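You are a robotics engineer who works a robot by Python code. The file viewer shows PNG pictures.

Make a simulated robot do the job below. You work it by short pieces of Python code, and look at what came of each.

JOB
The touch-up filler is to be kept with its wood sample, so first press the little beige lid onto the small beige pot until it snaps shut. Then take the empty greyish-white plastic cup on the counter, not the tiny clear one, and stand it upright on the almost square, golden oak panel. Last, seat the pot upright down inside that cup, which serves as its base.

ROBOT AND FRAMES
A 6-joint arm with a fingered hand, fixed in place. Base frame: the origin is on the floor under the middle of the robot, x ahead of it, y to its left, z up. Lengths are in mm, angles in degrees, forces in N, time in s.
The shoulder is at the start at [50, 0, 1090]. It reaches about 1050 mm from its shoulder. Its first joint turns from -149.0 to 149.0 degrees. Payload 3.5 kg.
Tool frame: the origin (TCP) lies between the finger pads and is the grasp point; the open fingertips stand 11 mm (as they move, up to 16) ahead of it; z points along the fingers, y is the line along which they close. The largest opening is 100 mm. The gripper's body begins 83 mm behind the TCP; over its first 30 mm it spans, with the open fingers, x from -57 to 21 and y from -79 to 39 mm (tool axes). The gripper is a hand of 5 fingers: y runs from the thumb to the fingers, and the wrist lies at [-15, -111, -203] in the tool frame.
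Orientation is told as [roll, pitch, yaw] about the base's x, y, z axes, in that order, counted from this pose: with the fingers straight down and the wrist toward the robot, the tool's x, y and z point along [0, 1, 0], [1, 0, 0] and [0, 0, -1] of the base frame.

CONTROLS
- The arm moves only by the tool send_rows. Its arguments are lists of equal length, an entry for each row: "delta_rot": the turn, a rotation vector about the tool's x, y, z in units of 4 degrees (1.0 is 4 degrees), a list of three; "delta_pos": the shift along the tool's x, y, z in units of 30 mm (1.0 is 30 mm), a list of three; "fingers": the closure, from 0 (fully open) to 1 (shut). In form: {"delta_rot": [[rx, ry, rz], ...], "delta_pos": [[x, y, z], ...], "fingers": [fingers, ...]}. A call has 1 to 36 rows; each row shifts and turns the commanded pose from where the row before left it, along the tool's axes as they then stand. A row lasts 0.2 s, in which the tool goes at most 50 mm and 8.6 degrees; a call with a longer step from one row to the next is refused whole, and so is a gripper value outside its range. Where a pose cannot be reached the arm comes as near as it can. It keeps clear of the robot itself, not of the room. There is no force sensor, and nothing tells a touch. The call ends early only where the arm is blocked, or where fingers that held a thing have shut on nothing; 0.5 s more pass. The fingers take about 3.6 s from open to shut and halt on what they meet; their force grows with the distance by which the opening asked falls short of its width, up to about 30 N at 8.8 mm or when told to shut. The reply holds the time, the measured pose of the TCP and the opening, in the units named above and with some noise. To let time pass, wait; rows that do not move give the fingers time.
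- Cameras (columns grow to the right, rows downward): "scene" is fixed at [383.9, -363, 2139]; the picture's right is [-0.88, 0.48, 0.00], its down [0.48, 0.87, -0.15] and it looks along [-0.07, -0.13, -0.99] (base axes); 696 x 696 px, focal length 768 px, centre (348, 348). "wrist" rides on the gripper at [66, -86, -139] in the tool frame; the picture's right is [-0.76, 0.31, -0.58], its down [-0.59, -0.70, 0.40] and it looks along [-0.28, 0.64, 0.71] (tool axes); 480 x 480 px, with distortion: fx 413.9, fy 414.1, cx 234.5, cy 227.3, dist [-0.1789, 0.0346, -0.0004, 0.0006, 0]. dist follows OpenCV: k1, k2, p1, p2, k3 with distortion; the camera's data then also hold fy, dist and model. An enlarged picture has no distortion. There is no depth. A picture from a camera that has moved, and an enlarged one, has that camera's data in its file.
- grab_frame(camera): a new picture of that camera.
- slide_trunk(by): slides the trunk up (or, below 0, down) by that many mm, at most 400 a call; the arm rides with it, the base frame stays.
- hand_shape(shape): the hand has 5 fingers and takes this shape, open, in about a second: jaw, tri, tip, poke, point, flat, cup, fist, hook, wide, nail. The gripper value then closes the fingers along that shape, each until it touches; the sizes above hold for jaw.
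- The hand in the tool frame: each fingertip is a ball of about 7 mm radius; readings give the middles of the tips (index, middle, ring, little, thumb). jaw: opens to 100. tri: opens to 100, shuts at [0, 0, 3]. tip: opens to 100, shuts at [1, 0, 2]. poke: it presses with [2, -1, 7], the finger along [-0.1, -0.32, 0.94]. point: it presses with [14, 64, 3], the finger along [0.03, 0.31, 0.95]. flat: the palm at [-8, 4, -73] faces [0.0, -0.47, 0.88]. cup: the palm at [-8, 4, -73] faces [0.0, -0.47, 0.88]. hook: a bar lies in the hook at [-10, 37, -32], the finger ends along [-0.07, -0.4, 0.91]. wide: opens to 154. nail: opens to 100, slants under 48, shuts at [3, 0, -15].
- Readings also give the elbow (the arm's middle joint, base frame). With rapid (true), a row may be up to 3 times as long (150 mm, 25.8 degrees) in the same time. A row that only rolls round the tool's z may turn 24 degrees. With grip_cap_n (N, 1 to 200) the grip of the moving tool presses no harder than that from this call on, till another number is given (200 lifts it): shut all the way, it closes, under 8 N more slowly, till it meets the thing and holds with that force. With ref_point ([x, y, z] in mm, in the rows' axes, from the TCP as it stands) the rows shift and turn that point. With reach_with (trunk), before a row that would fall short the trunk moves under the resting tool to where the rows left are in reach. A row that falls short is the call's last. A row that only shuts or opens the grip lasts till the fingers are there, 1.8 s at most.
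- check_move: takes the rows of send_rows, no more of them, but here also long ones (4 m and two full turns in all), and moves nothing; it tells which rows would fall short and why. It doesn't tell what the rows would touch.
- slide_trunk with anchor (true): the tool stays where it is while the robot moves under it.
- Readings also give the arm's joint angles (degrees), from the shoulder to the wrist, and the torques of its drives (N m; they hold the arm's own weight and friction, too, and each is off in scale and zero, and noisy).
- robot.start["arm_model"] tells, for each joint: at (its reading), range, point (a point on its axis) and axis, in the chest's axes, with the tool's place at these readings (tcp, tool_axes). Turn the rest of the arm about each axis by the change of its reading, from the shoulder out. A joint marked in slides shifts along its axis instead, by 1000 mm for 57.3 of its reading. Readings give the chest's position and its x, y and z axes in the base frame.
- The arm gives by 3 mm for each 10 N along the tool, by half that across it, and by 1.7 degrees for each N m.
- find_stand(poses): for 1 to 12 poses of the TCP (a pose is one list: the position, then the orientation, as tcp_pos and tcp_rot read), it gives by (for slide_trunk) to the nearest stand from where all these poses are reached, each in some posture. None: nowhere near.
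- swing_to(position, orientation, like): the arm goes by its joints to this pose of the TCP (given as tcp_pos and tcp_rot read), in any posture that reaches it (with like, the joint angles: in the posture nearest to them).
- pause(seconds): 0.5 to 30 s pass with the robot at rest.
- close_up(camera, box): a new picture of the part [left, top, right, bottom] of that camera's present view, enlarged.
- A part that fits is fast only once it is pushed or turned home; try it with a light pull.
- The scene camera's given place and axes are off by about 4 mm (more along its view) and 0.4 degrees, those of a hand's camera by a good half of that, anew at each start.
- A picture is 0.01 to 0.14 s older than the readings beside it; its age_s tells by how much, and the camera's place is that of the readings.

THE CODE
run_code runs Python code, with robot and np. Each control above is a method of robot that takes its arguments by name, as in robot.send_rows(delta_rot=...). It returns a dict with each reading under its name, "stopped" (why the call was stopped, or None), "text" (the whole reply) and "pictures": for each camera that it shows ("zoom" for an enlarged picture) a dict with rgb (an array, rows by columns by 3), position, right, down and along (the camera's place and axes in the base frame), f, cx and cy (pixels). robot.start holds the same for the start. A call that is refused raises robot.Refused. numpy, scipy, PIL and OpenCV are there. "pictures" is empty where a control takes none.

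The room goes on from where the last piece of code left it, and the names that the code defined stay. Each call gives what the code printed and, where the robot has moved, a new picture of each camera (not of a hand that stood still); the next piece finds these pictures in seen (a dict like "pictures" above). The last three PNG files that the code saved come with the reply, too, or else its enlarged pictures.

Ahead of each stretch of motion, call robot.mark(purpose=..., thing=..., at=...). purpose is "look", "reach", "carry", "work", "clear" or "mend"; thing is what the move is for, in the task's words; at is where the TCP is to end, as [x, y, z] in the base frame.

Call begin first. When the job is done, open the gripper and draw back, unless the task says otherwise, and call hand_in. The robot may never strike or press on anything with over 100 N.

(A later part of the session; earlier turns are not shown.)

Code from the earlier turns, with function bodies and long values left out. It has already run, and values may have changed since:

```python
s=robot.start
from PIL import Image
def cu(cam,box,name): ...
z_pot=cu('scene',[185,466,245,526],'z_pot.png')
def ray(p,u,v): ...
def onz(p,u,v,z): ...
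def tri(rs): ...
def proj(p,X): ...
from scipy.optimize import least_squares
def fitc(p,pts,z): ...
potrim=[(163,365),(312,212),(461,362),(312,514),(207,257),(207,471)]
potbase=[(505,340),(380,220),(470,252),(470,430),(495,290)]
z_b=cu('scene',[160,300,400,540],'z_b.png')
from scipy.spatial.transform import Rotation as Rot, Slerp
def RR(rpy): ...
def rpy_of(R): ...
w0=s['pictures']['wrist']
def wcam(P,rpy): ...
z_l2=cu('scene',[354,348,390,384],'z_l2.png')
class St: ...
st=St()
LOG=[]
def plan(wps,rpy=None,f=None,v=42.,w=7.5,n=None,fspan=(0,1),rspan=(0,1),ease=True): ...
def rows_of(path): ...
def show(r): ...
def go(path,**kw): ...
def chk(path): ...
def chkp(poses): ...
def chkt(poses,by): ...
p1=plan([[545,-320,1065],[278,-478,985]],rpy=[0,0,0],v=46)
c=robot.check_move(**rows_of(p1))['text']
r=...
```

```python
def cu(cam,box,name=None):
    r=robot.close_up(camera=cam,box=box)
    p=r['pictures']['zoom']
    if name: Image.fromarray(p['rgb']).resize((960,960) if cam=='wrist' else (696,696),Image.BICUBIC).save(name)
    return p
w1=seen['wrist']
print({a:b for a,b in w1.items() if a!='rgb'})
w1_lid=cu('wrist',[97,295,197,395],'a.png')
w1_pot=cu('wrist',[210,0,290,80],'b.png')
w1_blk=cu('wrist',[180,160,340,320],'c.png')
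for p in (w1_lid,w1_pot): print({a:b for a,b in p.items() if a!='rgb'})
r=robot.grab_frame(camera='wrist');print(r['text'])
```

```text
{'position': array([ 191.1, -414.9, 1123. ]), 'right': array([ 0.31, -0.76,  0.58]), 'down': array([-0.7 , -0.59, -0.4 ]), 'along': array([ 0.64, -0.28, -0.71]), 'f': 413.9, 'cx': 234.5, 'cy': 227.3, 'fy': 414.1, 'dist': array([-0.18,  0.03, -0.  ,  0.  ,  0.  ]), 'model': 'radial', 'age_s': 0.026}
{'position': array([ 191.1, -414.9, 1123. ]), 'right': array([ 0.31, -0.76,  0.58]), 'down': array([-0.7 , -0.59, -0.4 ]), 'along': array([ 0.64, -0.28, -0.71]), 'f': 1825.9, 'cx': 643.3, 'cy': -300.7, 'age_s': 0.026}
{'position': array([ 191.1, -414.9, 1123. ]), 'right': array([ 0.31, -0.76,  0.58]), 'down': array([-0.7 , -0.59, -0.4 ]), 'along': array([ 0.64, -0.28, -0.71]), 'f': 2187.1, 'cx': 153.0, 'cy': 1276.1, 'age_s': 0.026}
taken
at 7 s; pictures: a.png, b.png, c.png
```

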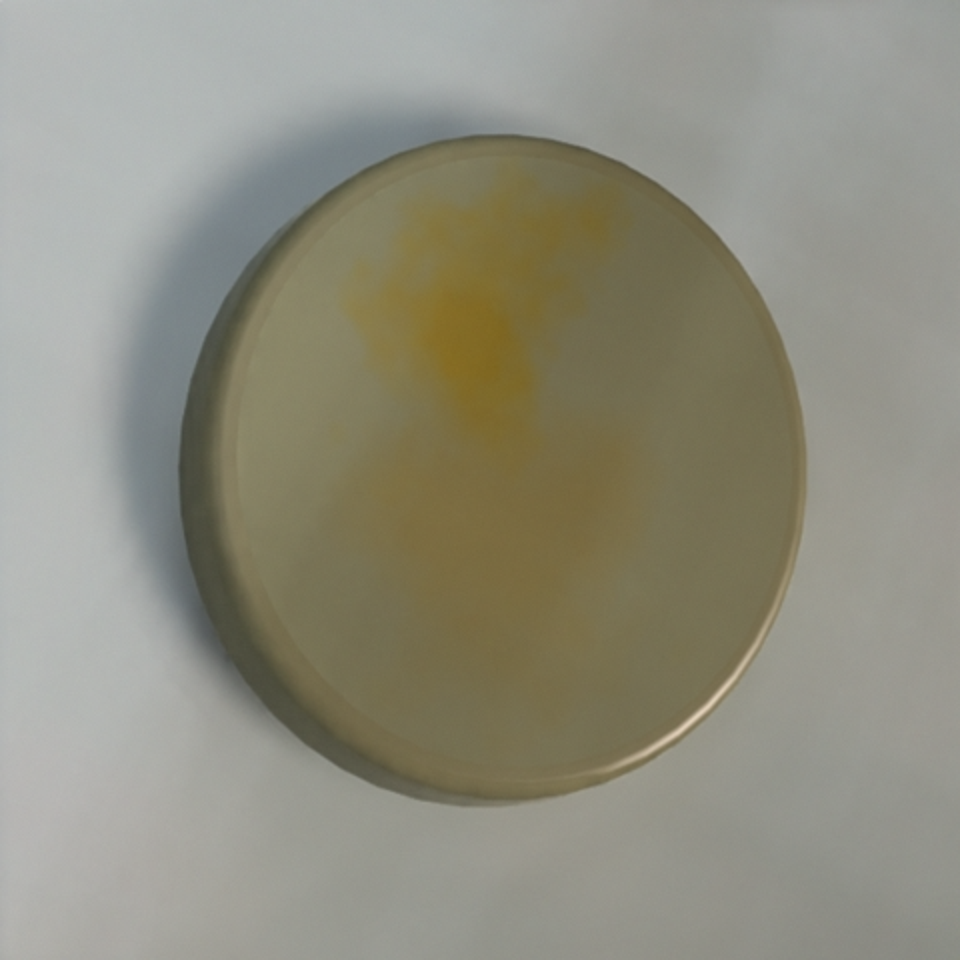

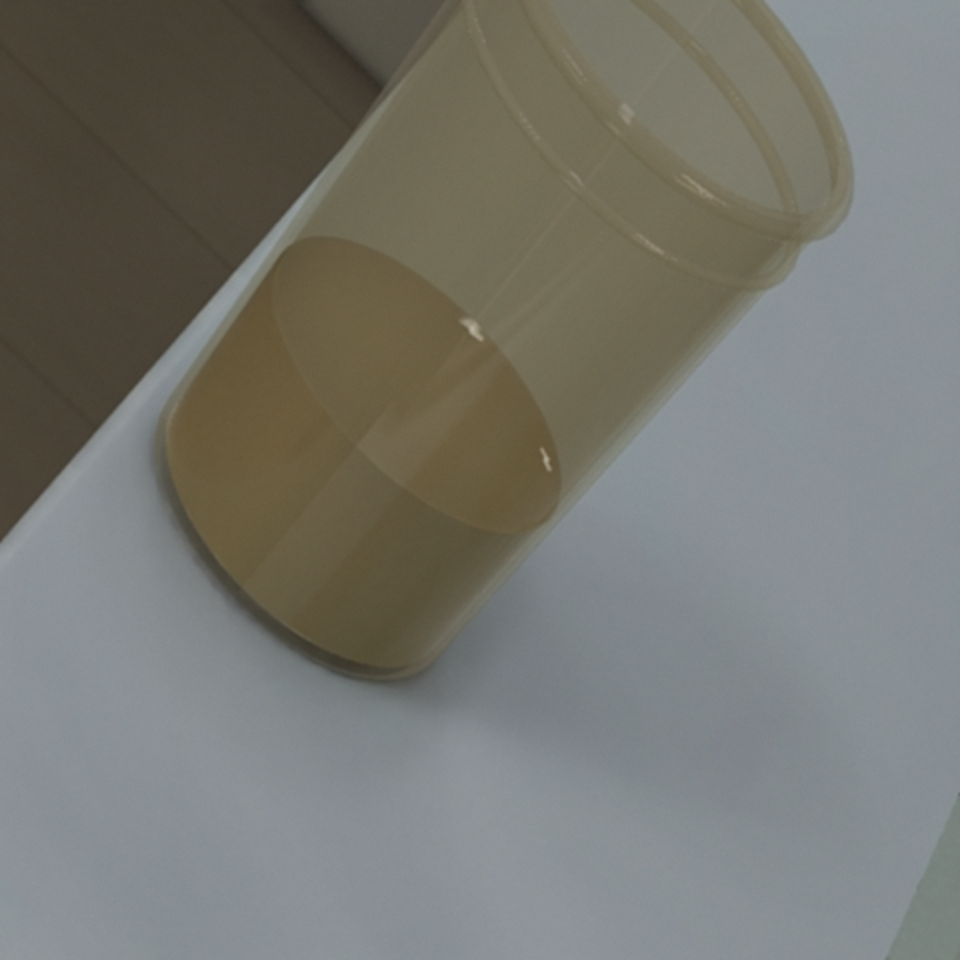

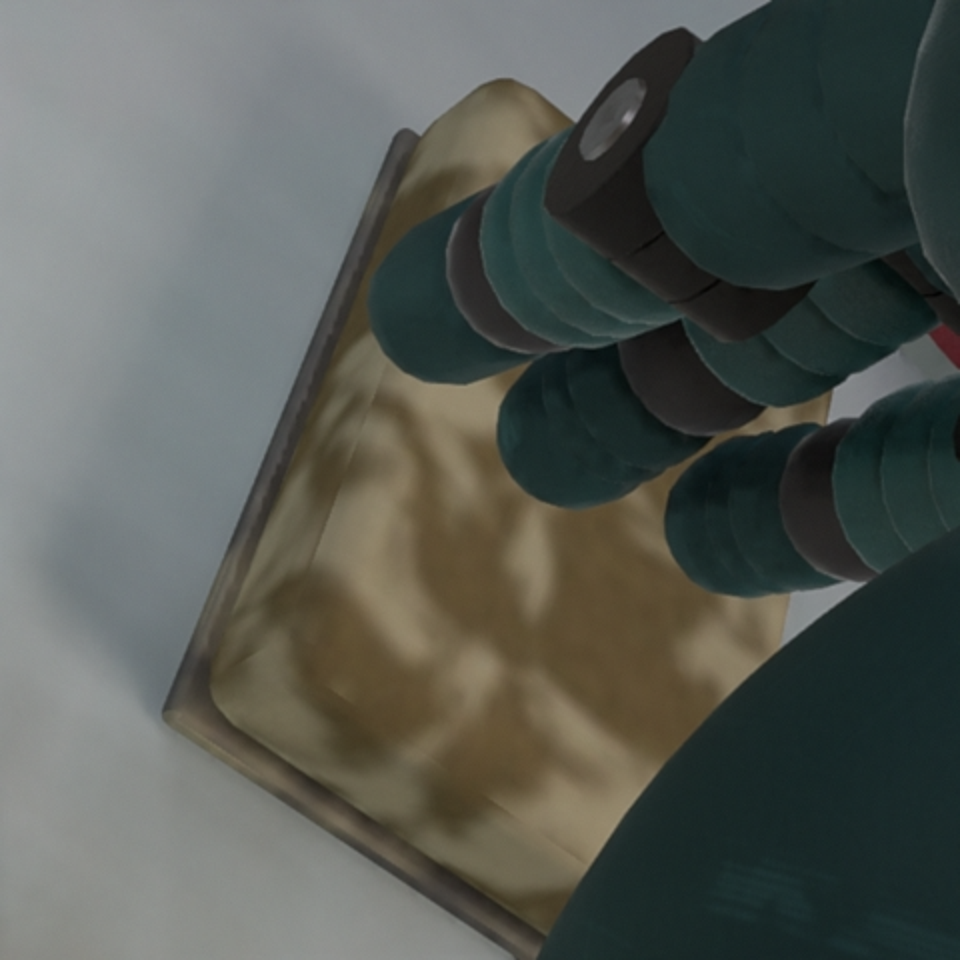

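```python
def H(pts): return [(u/2,v/2) for u,v in pts]
def cres(p,pts,c,r,z): return [np.linalg.norm(onz(p,u,v,z)[:2]-c)-r for u,v in pts]
lt=H([(237,470),(500,156),(792,470),(530,780),(262,325),(300,665),(425,763),(650,197)])
lb=H([(179,470),(232,665),(330,762),(470,806),(205,340),(190,565)])
s_top=[(167,352),(530,352),(349,170),(349,534)]
for z in (902,904,906,908,910,912):
    print(z,'wrist top',fitc(w1_lid,lt,z),'scene top',fitc(z_l2,s_top,z))
for zc in (898,900,902,904):
    f=lambda x: cres(w1_lid,lt,x[:2],x[2],zc+x[3])+cres(w1_lid,lb,x[:2],x[4],zc)
    o=least_squares(f,[275,-481,18,6,20]);print(zc,o.x,np.abs(o.fun).max())
pb=H([(163,430),(240,602),(385,683),(315,663),(430,668),(180,515)])
pr=H([(853,180),(815,240),(700,207),(610,135),(515,10),(765,3),(830,95)])
for zc in (898,900,902,904): print(zc,'pot base',fitc(w1_pot,pb,zc),fitc(z_pot,potbase,zc))
for z in (950,954,958,962): print(z,'pot rim',fitc(w1_pot,pr,z),fitc(z_pot,potrim,z))
print('block corner',tri([ray(w1_blk,164/2,716/2),ray(z_b,507,217)]),tri([ray(w1_blk,400/2,130/2),ray(z_b,352,307)]))
```

```text
902 wrist top (array([ 278.52, -484.37]), np.float64(38.67), 0.16) scene top (array([ 274.4 , -481.53]), np.float64(37.01), 0.1)
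904 wrist top (array([ 277.73, -483.74]), np.float64(38.32), 0.15) scene top (array([ 274.57, -481.33]), np.float64(36.95), 0.1)
906 wrist top (array([ 276.93, -483.12]), np.float64(37.97), 0.15) scene top (array([ 274.75, -481.14]), np.float64(36.89), 0.1)
908 wrist top (array([ 276.14, -482.49]), np.float64(37.62), 0.15) scene top (array([ 274.93, -480.95]), np.float64(36.83), 0.1)
910 wrist top (array([ 275.35, -481.86]), np.float64(37.27), 0.15) scene top (array([ 275.11, -480.76]), np.float64(36.77), 0.1)
912 wrist top (array([ 274.56, -481.23]), np.float64(36.92), 0.15) scene top (array([ 275.28, -480.57]), np.float64(36.71), 0.1)
898 [ 277.78 -483.67   19.16    5.97   20.2 ] 0.29148194698738905
900 [ 277.01 -483.06   18.99    5.92   20.02] 0.28889108904526495
902 [ 276.24 -482.44   18.82    5.87   19.84] 0.28630022581370795
904 [ 275.47 -481.83   18.64    5.81   19.66] 0.28370924433511746
898 pot base (array([ 602.16, -420.85]), np.float64(33.56), 0.21) (array([ 588.79, -418.46]), np.float64(33.44), 0.09)
900 pot base (array([ 598.51, -420.8 ]), np.float64(33.26), 0.21) (array([ 588.46, -418.37]), np.float64(33.38), 0.09)
902 pot base (array([ 594.86, -420.74]), np.float64(32.97), 0.21) (array([ 588.13, -418.28]), np.float64(33.33), 0.09)
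904 pot base (array([ 591.2 , -420.69]), np.float64(32.67), 0.21) (array([ 587.8 , -418.19]), np.float64(33.28), 0.09)
950 pot rim (array([ 617.37, -418.73]), np.float64(44.98), 0.34) (array([ 589.54, -418.52]), np.float64(38.98), 0.08)
954 pot rim (array([ 607.52, -418.64]), np.float64(43.94), 0.33) (array([ 588.85, -418.34]), np.float64(38.85), 0.08)
958 pot rim (array([ 597.66, -418.56]), np.float64(42.9), 0.32) (array([ 588.16, -418.15]), np.float64(38.72), 0.08)
962 pot rim (array([ 587.8 , -418.47]), np.float64(41.86), 0.32) (array([ 587.47, -417.96]), np.float64(38.59), 0.08)
block corner (array([ 334.13, -498.  ,  907.52]), [0.4, 0.4]) (array([ 433.32, -495.08,  907.57]), [0.18, 0.18])
at 7 s; pictures: none, as the robot has not moved
```

```python
robot.mark(purpose='reach',thing='little beige lid',at=[275,-481,915])
r=robot.hand_shape(shape='tri');show(r)
r=go(plan([[275,-479.7,945]],f=0.42,v=12))
w2=robot.grab_frame(camera='wrist')['pictures']['wrist']
c=proj(w2,[275,-481,908])[0]
w2_lid=cu('wrist',[int(c[0]-55),int(c[1]-55),int(c[0]+55),int(c[1]+55)],'a.png')
w2_h=cu('wrist',[110,210,320,420],'b.png')
```

```text
t 7.6
  stopped None
  tcp_pos [278.8, -480.0, 983.9]
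  tcp_rot [-0.1, -0.1, 0.1]
  grip_width 99.9
  fingertips [[8.1, 55.4, 0.1], [-9.6, 56.3, 4.6], [-23.9, -14.1, -35.2], [-34.8, -13.5, -42.3], [0.9, -58.4, 3.1]]
  joint angles [76.4, 89.6, 0.0, 1.6, 36.3, -81.5, -79.3]
  joint torques [-0.03, 14.67, 0.05, -0.54, 0.7, 0.13, 0.05]
  chest position [-0.8, -0.2, 1190.6]
cmd [ 275.  -479.7  945. ] [0. 0. 0.] 0.42 rows 5
  t 9.1
  stopped None
  tcp_pos [275.5, -481.4, 944.4]
  tcp_rot [-0.1, -0.1, 0.1]
  grip_width 61.9
  fingertips [[8.1, 36.2, 4.2], [-9.6, 37.4, 3.6], [-23.0, -16.0, -41.3], [-32.9, -16.0, -48.3], [-0.7, -40.0, 3.4]]
  joint angles [76.7, 85.1, 0.0, 1.8, 36.8, -78.1, -82.3]
  joint torques [-0.18, 14.67, 0.3, -3.12, 0.65, 0.07, 0.05]
  chest position [-0.8, -0.2, 1190.7]
at 9 s; pictures: scene, wrist, a.png, b.png
```

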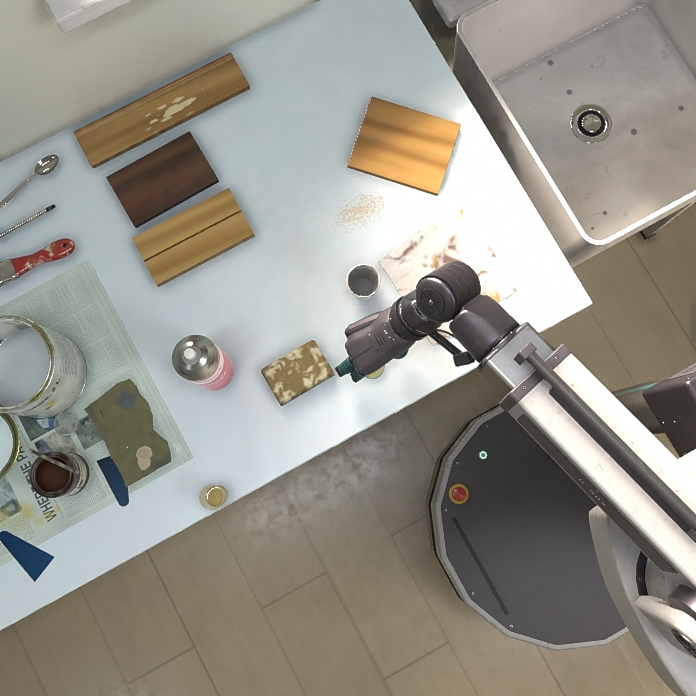

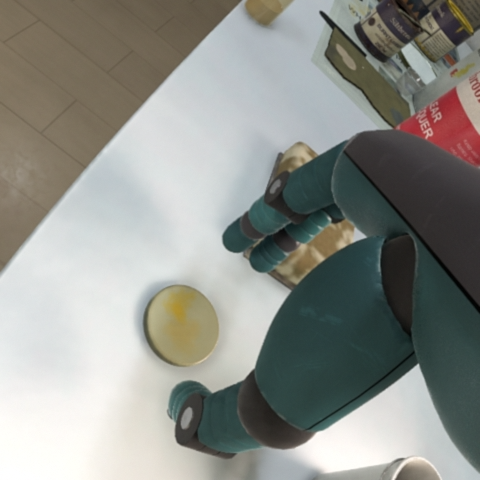

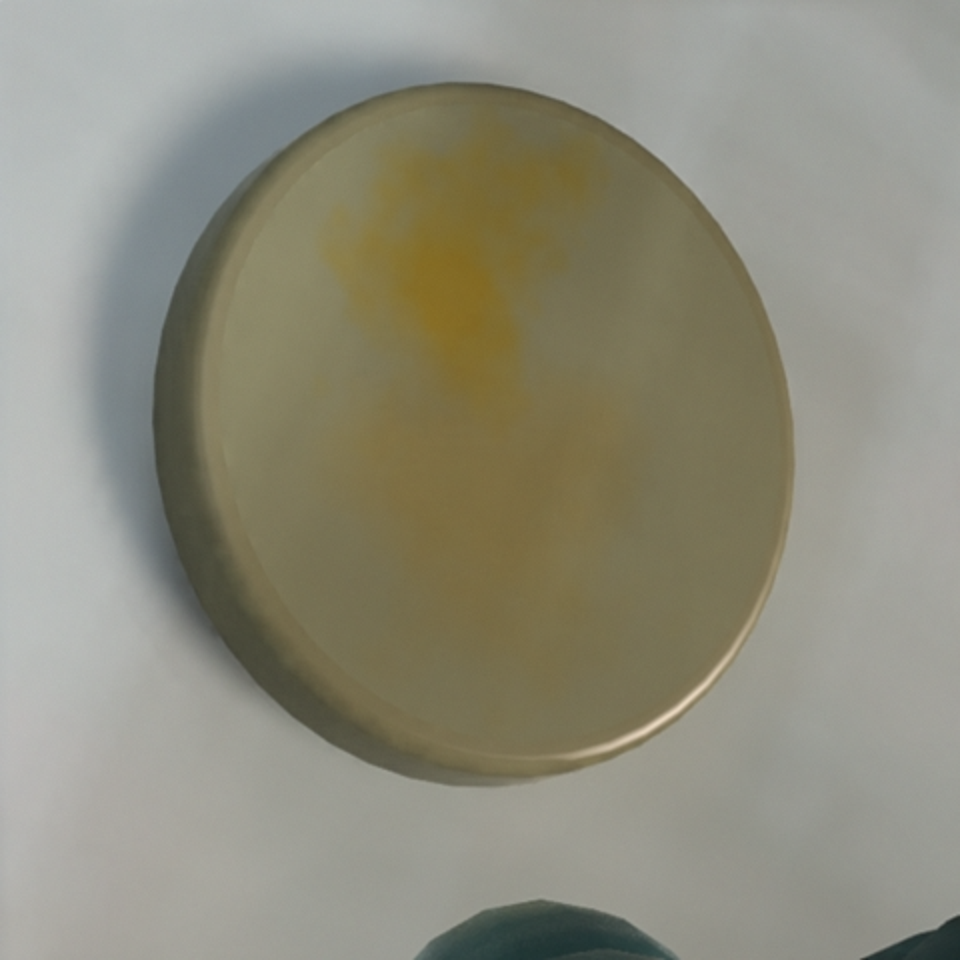

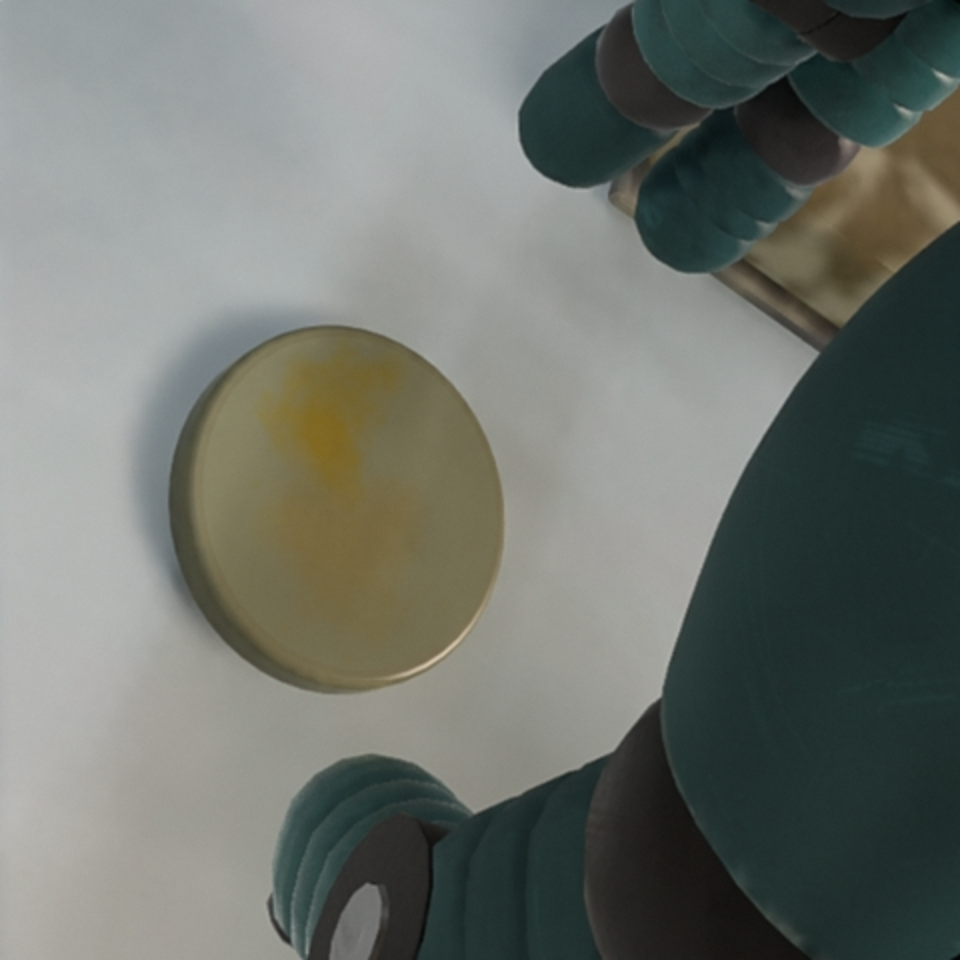

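```python
from PIL import ImageDraw
def circ(c,r,z,n=72):
    a=np.linspace(0,2*np.pi,n);return np.c_[c[0]+r*np.cos(a),c[1]+r*np.sin(a),np.full(n,z)]
def tips_w(r): return np.array(r['tcp_pos'])+np.array(r['fingertips'])@RR(r['tcp_rot']).T
def ball(p,X,rad=7,n=40):
    d=X-p['position'];d/=np.linalg.norm(d);a=np.cross(d,[0,0,1]);a/=np.linalg.norm(a);b=np.cross(d,a)
    t=np.linspace(0,2*np.pi,n);return X+rad*(np.outer(np.cos(t),a)+np.outer(np.sin(t),b))
def overlay(p,curves,name,S=960):
    im=Image.fromarray(p['rgb']).resize((S,S),Image.BICUBIC);k=S/p['rgb'].shape[0];d=ImageDraw.Draw(im)
    for i,c in enumerate(curves):
        for u,v in proj(p,c)*k: d.ellipse([u-1.2,v-1.2,u+1.2,v+1.2],fill=['red','yellow','cyan','magenta','lime','white'][i%6])
    im.save(name)
r2=LOG[-1]
lt2=H([(218,400),(465,101),(783,460),(530,755),(245,260),(290,620),(425,728),(640,160)])
lb2=H([(153,420),(205,612),(330,742),(480,786),(180,285),(170,530)])
for zc in (900,902,904,906):
    f=lambda x: cres(w2_lid,lt2,x[:2],x[2],zc+x[3])+cres(w2_lid,lb2,x[:2],x[4],zc)
    o=least_squares(f,[275,-481,18,6,20]);print(zc,o.x,np.abs(o.fun).max())
T=tips_w(r2)
overlay(w2_h,[ball(w2_h,T[0]),ball(w2_h,T[1]),ball(w2_h,T[4])],'a.png')
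print(RR(r2['tcp_rot']).T@(w2['position']-r2['tcp_pos']), RR(LOG[0]['tcp_rot']).T@(w1['position']-LOG[0]['tcp_pos']))
sc2=cu('scene',[320,310,420,410]);overlay(sc2,[ball(sc2,T[0]),ball(sc2,T[1]),ball(sc2,T[4])],'b.png')
w2_pot=cu('wrist',[230,0,310,80],'c.png')
```

```text
900 [ 279.54 -481.36   19.06    5.82   20.16] 0.26661231501255145
902 [ 278.57 -480.63   18.85    5.76   19.94] 0.2636888628798104
904 [ 277.6  -479.89   18.64    5.69   19.72] 0.2607654929065859
906 [ 276.63 -479.16   18.43    5.63   19.5 ] 0.257842171138563
[  66.91  -84.34 -138.26] [  65.01  -87.04 -139.17]
at 9 s; pictures: a.png, b.png, c.png
```

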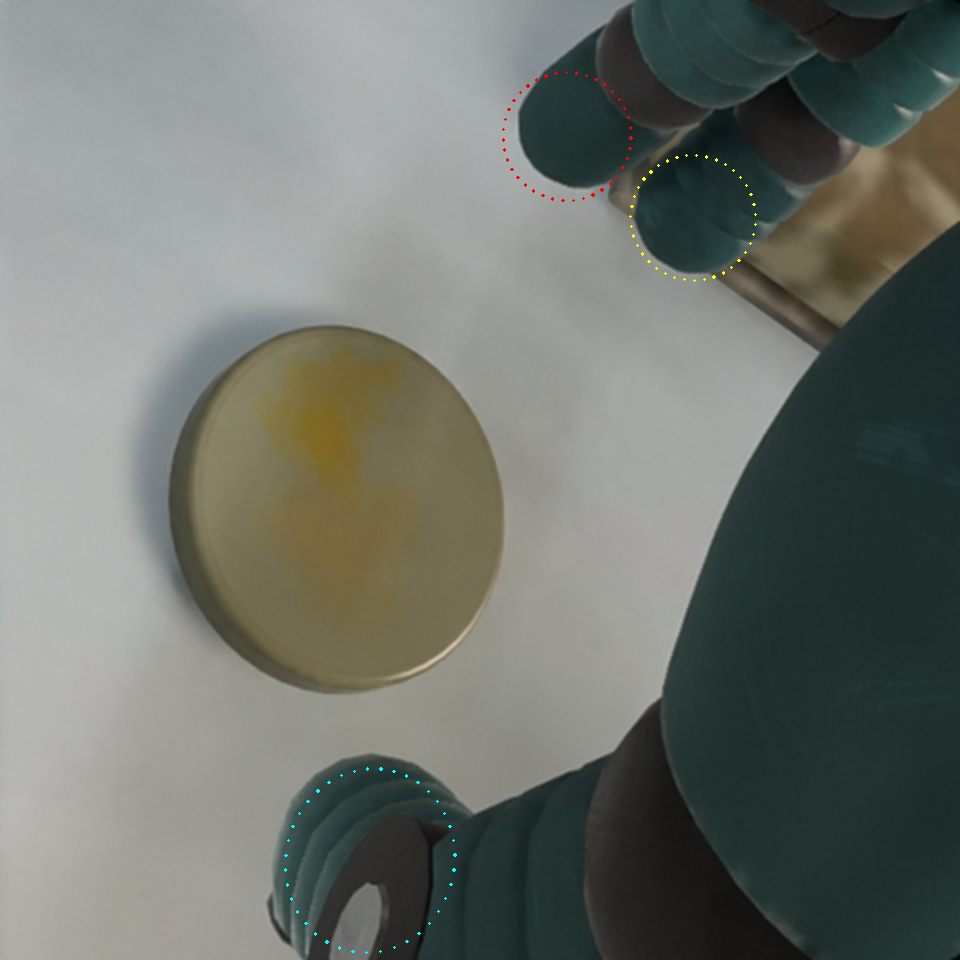

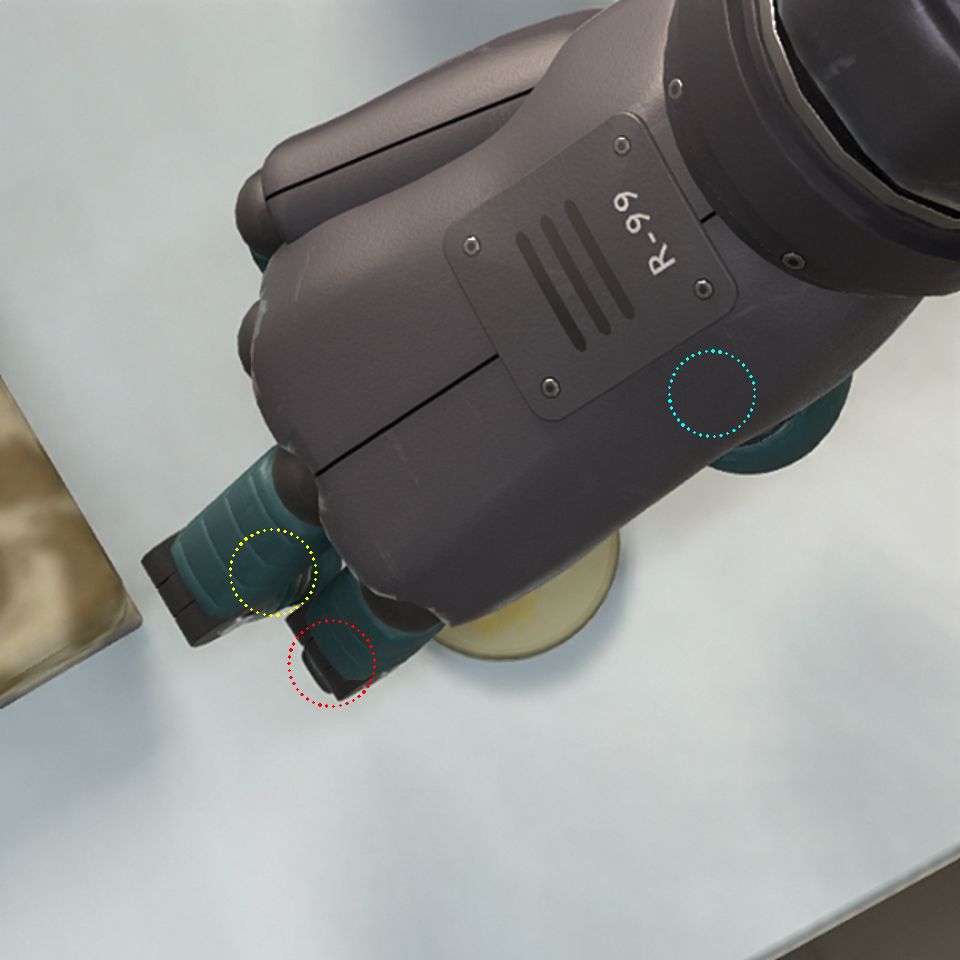

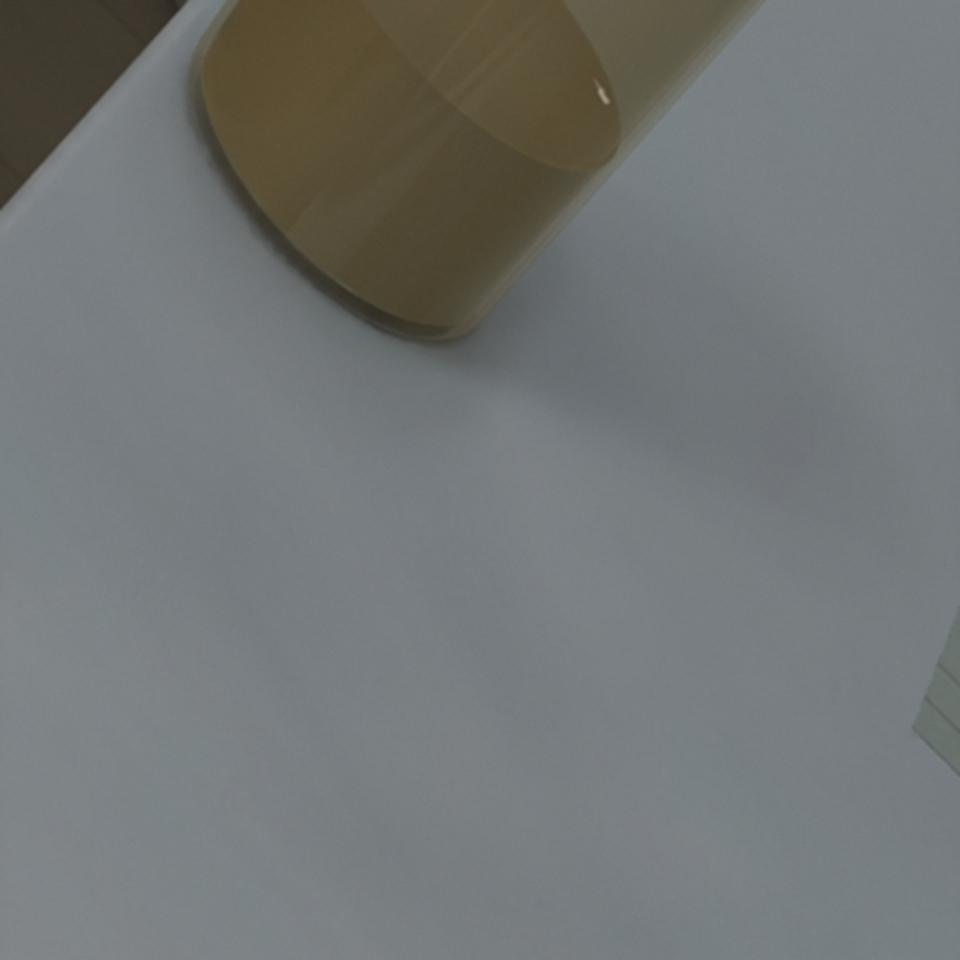

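```python
samples=[(s,w0),(LOG[0],w1),(r2,w2)]
def mount():
    Ts=[];Qs=[]
    for r,w in samples:
        R=RR(r['tcp_rot']);Ts.append(R.T@(w['position']-r['tcp_pos']));Qs.append(R.T@np.c_[w['right'],w['down'],w['along']])
    m=Rot.from_matrix(np.array(Qs)).mean()
    print(np.array(Ts),(m.inv()*Rot.from_matrix(np.array(Qs))).as_rotvec(degrees=True))
    return np.mean(Ts,0),m.as_matrix()
camT,camR=mount();camT=np.array([65.9,-85.7,-138.7])
def fix(p,r):
    q=dict(p);R=RR(r['tcp_rot']);q['position']=np.array(r['tcp_pos'])+R@camT;q['right'],q['down'],q['along']=(R@camR).T;return q
for zc in (900,902,904,906):
  for p,a,b in ((fix(w1_lid,LOG[0]),lt,lb),(fix(w2_lid,r2),lt2,lb2)):
    f=lambda x: cres(p,a,x[:2],x[2],zc+x[3])+cres(p,b,x[:2],x[4],zc)
    o=least_squares(f,[275,-481,18,6,20]);print(zc,o.x)
g=robot.grab_frame(camera='wrist');print([k for k in g],g['pictures']['wrist']['position'],w2['position'],seen['wrist']['position'])
q=fix(w2_h,r2);overlay(q,[ball(q,T[0]),ball(q,T[1]),ball(q,T[4],8)],'a.png')
for zc in (900,902,904,906): print(zc,'pot base',fitc(fix(w1_pot,LOG[0]),pb,zc),fitc(fix(w2_pot,r2),H([(194,70),(212,155),(270,240),(350,309),(437,344),(475,328)]),zc))
```

```text
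[[  65.41  -84.99 -137.81]
 [  65.01  -87.04 -139.17]
 [  66.91  -84.34 -138.26]] [[-0.03 -0.02  0.04]
 [-0.03  0.05  0.01]
 [ 0.06 -0.03 -0.05]]
900 [ 278.17 -481.8    18.94    5.89   19.98]
900 [ 278.26 -482.66   19.1     5.83   20.21]
902 [ 277.4  -481.19   18.77    5.84   19.8 ]
902 [ 277.29 -481.93   18.89    5.77   19.98]
904 [ 276.63 -480.58   18.6     5.79   19.62]
904 [ 276.32 -481.19   18.69    5.71   19.76]
906 [ 275.86 -479.97   18.43    5.74   19.44]
906 [ 275.34 -480.46   18.48    5.64   19.54]
['stopped', 'text', 'taken', 'pictures'] [ 190.8 -414.4 1082.4] [ 190.8 -414.4 1082.4] [ 190.8 -414.4 1082.4]
900 pot base (array([ 598.84, -419.41]), np.float64(33.18), 0.21) (array([ 601.23, -419.35]), np.float64(33.61), 0.06)
902 pot base (array([ 595.19, -419.36]), np.float64(32.88), 0.21) (array([ 596.73, -419.3 ]), np.float64(33.24), 0.06)
904 pot base (array([ 591.54, -419.31]), np.float64(32.59), 0.21) (array([ 592.22, -419.26]), np.float64(32.88), 0.06)
906 pot base (array([ 587.88, -419.26]), np.float64(32.29), 0.21) (array([ 587.72, -419.22]), np.float64(32.51), 0.06)
at 9 s; pictures: a.png
```

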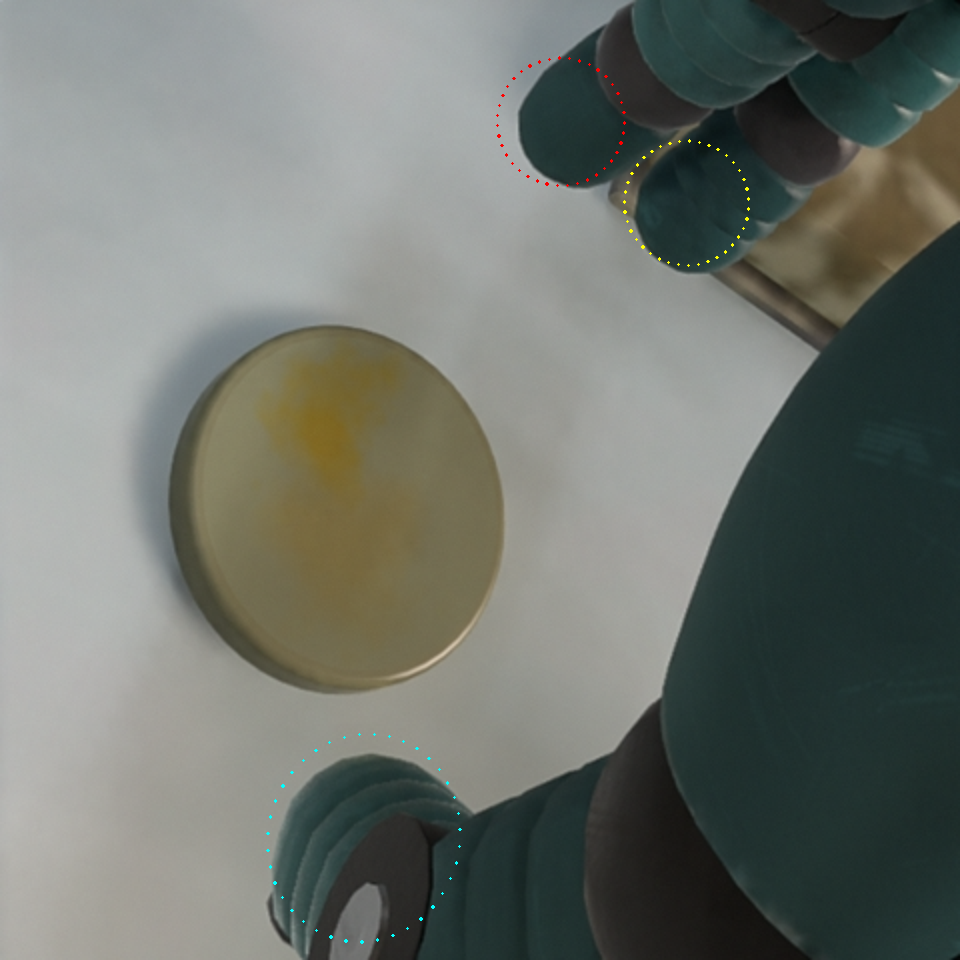

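```python
robot.mark(purpose='reach',thing='little beige lid',at=[276.5,-480.5,915.5])
path=[(np.array([276.1,-479.0,z]),st.R,f) for z,f in ((938,.45),(929,.49),(922,.52),(918,.52),(916.2,.52))]
r3=go(path)
w3_h=cu('wrist',[130,220,310,400])
q=fix(w3_h,r3);T=tips_w(r3);overlay(q,[ball(q,T[0]),ball(q,T[1]),ball(q,T[4]),circ([276,-481],19.7,905),circ([276,-481],18.6,910.7)],'a.png')
samples.append((r3,w3_h))
```

```text
cmd [ 276.1 -479.   916.2] [0. 0. 0.] 0.52 rows 5
  t 10.4
  stopped None
  tcp_pos [277.9, -479.9, 915.3]
  tcp_rot [-0.1, -0.1, 0.1]
  grip_width 48.8
  fingertips [[7.8, 31.0, 3.6], [-9.5, 31.4, 3.0], [-23.5, -17.2, -41.2], [-33.3, -14.8, -49.0], [0.2, -31.7, 3.0]]
  joint angles [76.6, 81.8, 0.0, 1.9, 37.2, -75.4, -84.2]
  joint torques [0.35, 14.56, 0.35, -4.77, 0.67, -0.01, -0.01]
  chest position [-0.8, -0.2, 1190.6]
at 10 s; pictures: scene, wrist, a.png
```

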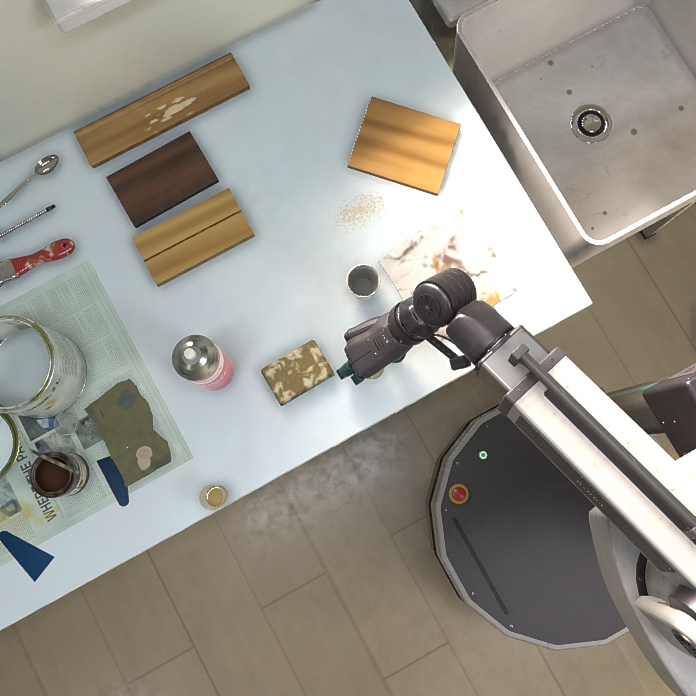

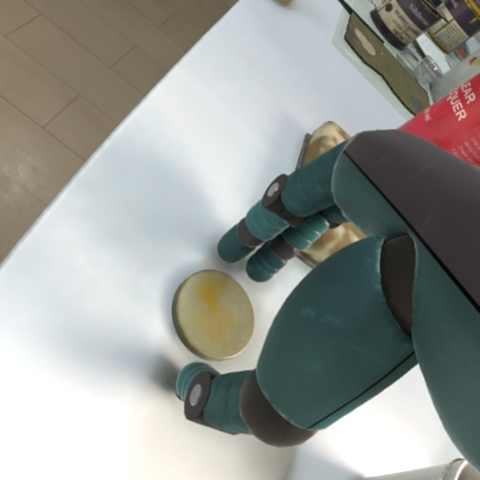

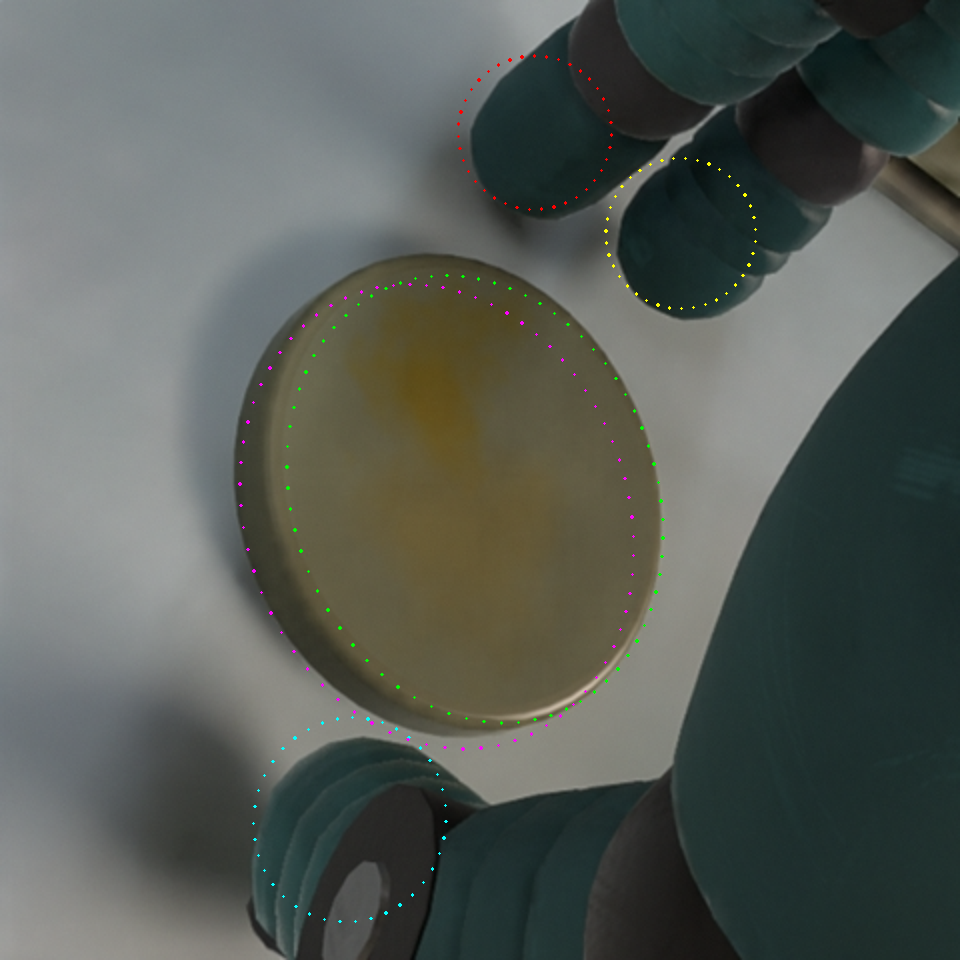

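```python
r4=go([(np.array([275.9,-478.7,914.2]),st.R,.52)])
w4_h=cu('wrist',[130,220,310,400],'a.png')
samples.append((r4,w4_h))
```

```text
cmd [ 275.9 -478.7  914.2] [0. 0. 0.] 0.52 rows 1
  t 10.9
  stopped None
  tcp_pos [277.5, -479.4, 913.4]
  tcp_rot [-0.1, -0.1, 0.1]
  grip_width 48.8
  fingertips [[7.8, 31.0, 3.6], [-9.5, 31.4, 3.0], [-23.5, -17.2, -41.2], [-33.3, -14.8, -49.0], [0.2, -31.7, 3.0]]
  joint angles [76.6, 81.7, 0.0, 1.9, 37.2, -75.3, -84.3]
  joint torques [-0.22, 14.17, 0.12, -4.25, 0.67, 0.06, 0.1]
  chest position [-0.8, -0.2, 1190.6]
at 11 s; pictures: scene, wrist, a.png
```

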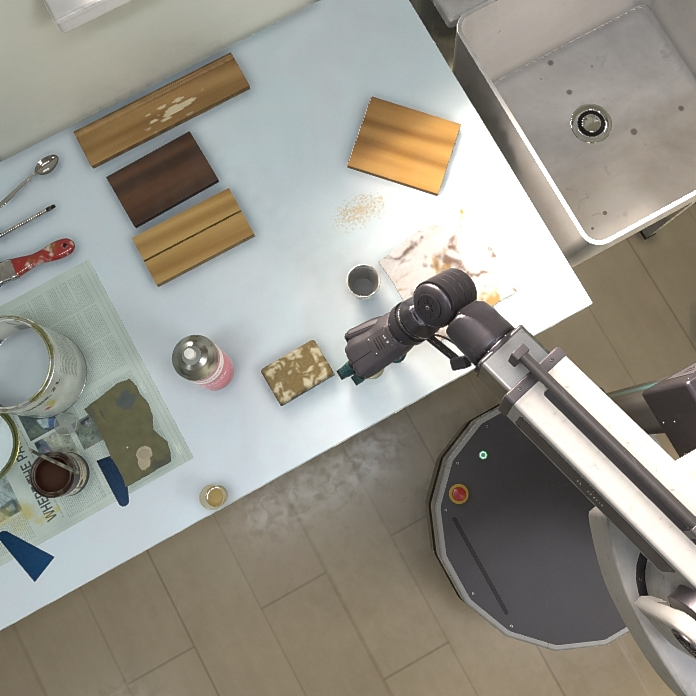

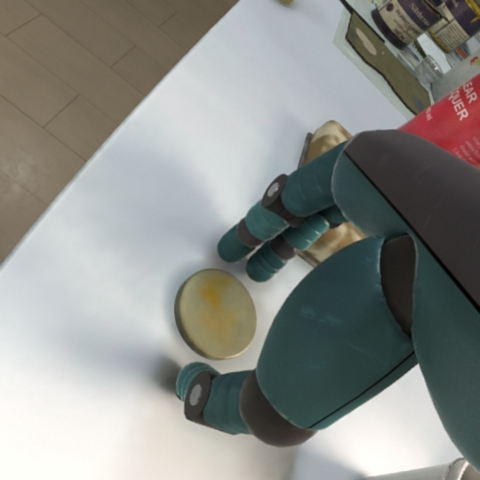

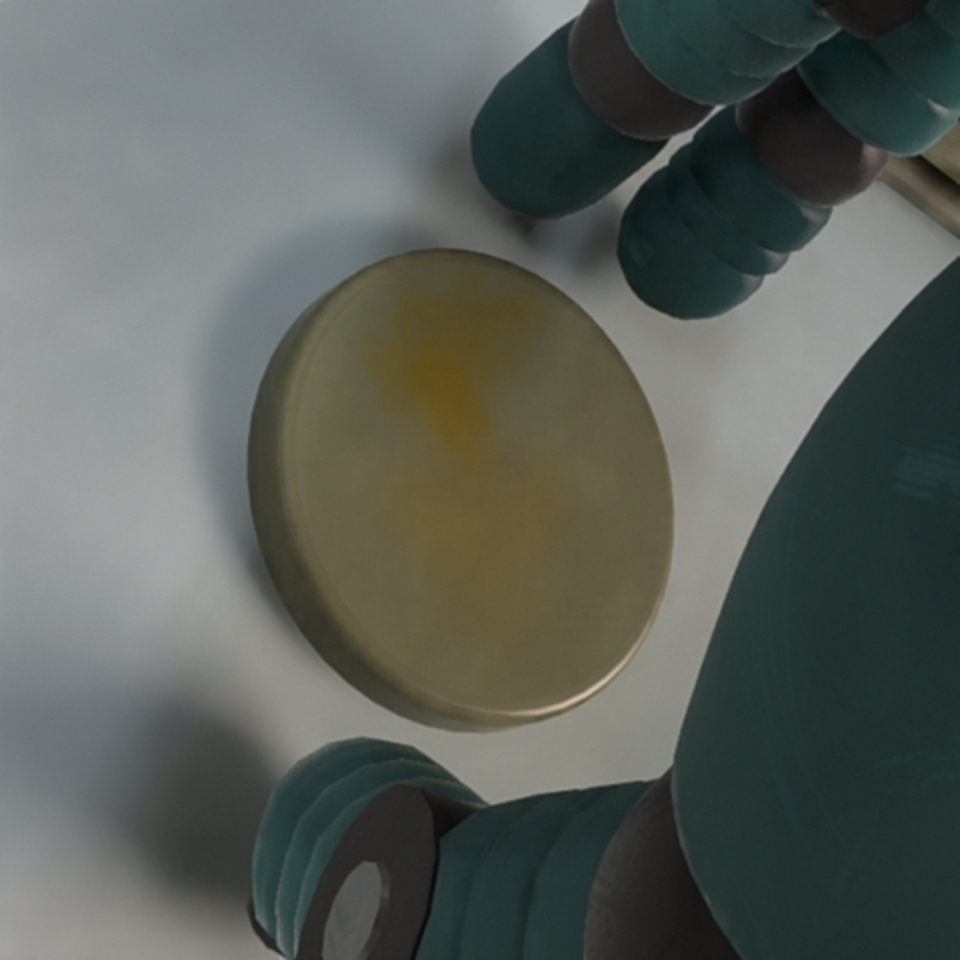

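```python
robot.mark(purpose='reach',thing='little beige lid',at=[277.5,-480,911.5])
r5=go([(np.array([276.2,-479.0,912.0]),st.R,.52)])
w5_h=cu('wrist',[130,220,310,400],'a.png')
samples.append((r5,w5_h))
```

```text
cmd [ 276.2 -479.   912. ] [0. 0. 0.] 0.52 rows 1
  t 11.3
  stopped None
  tcp_pos [277.8, -479.8, 911.9]
  tcp_rot [-0.1, -0.1, 0.1]
  grip_width 48.8
  fingertips [[7.8, 31.0, 3.6], [-9.5, 31.4, 3.0], [-23.5, -17.2, -41.2], [-33.3, -14.8, -49.0], [0.2, -31.7, 3.0]]
  joint angles [76.5, 81.6, 0.0, 1.9, 37.2, -75.1, -84.3]
  joint torques [-0.52, 12.5, 0.2, -4.09, 0.45, 0.09, 0.03]
  chest position [-0.9, -0.2, 1190.7]
at 11 s; pictures: scene, wrist, a.png
```

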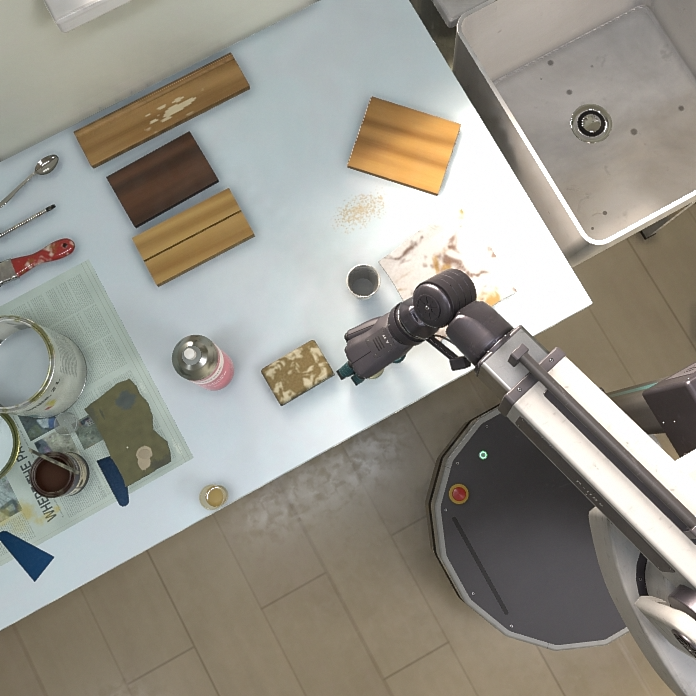

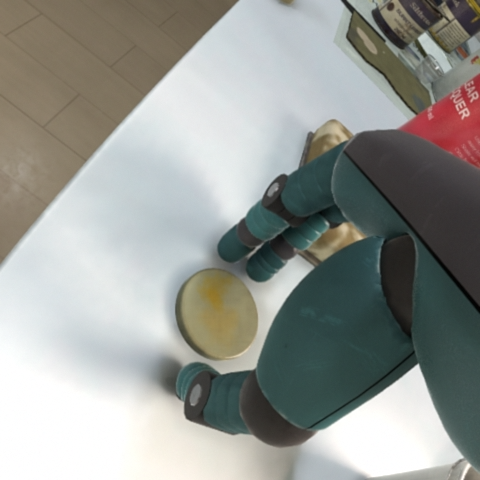

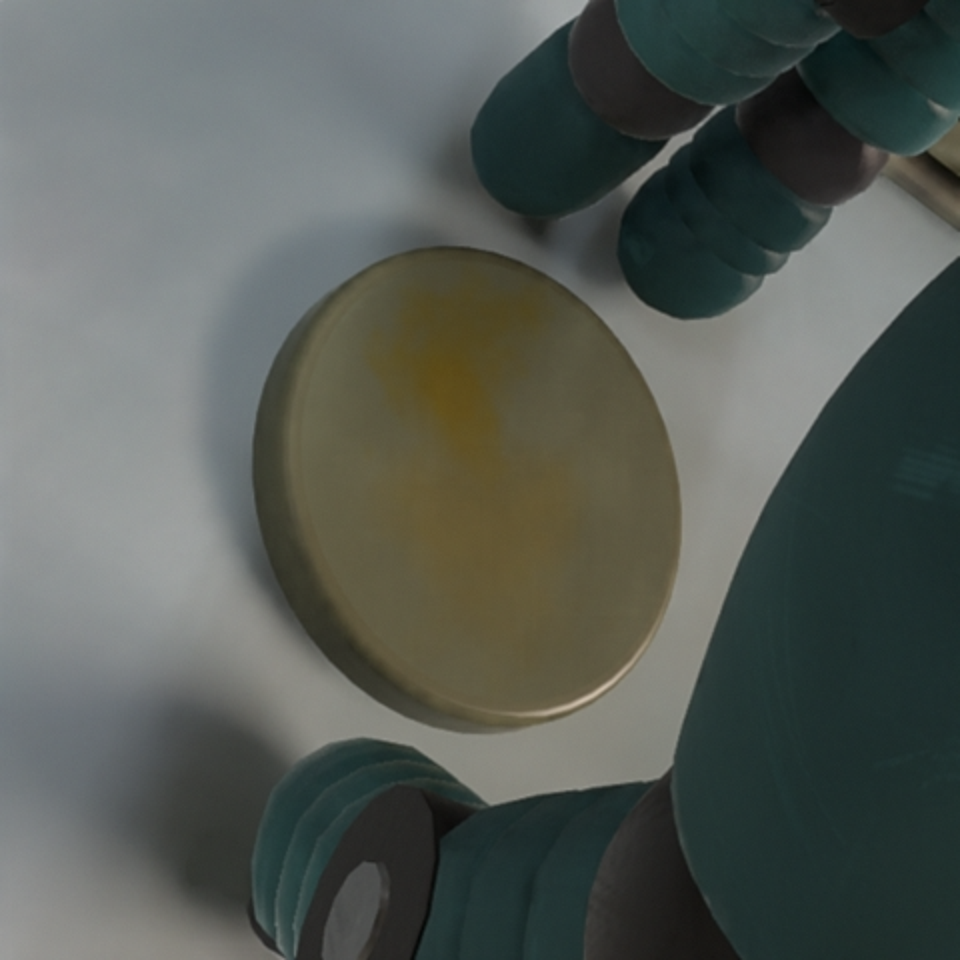

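```python
r6=go([(st.P,st.R,.72)],grip_cap_n=8)
print(r6['text'])
w6_h=cu('wrist',[130,220,310,400],'a.png')
samples.append((r6,w6_h))
w6_l=cu('wrist',[160,255,280,375],'b.png')
```

```text
cmd [ 276.2 -479.   912. ] [0. 0. 0.] 0.72 rows 1
  t 12.6
  stopped None
  tcp_pos [278.1, -480.1, 911.7]
  tcp_rot [-0.1, -0.1, 0.1]
  grip_width 32.2
  fingertips [[9.9, 22.7, 4.1], [-9.1, 22.4, 4.0], [-24.6, -18.2, -45.7], [-34.0, -17.2, -52.4], [-0.3, -24.3, 2.6]]
  joint angles [76.6, 81.6, 0.0, 2.0, 37.2, -75.2, -84.4]
  joint torques [0.2, 12.8, 0.34, -4.12, 0.31, 0.01, 0.03]
  chest position [-1.0, -0.0, 1190.7]
t: 12.6
tcp_pos: [278.1, -480.1, 911.7]
tcp_rot: [-0.1, -0.1, 0.1]
grip_width: 32.2
shape: tri
fingertips: [[9.9, 22.7, 4.1], [-9.1, 22.4, 4.0], [-24.6, -18.2, -45.7], [-34.0, -17.2, -52.4], [-0.3, -24.3, 2.6]]
joint angles: [76.6, 81.6, 0.0, 2.0, 37.2, -75.2, -84.4]
joint torques: [0.2, 12.8, 0.34, -4.12, 0.31, 0.01, 0.03]
elbow: [144.8, -399.8, 1129.7]
joints allow a turn about the tool's z of: [10.0, -80.0]
trunk travel left (down, up): [-685.0, 25.0]
chest position: [-1.0, -0.0, 1190.7]
chest axes: [[1.0, 0.0, 0.0017], [0.0, 1.0, 0.0003], [-0.0017, -0.0003, 1.0]]
at 13 s; pictures: scene, wrist, a.png, b.png
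```

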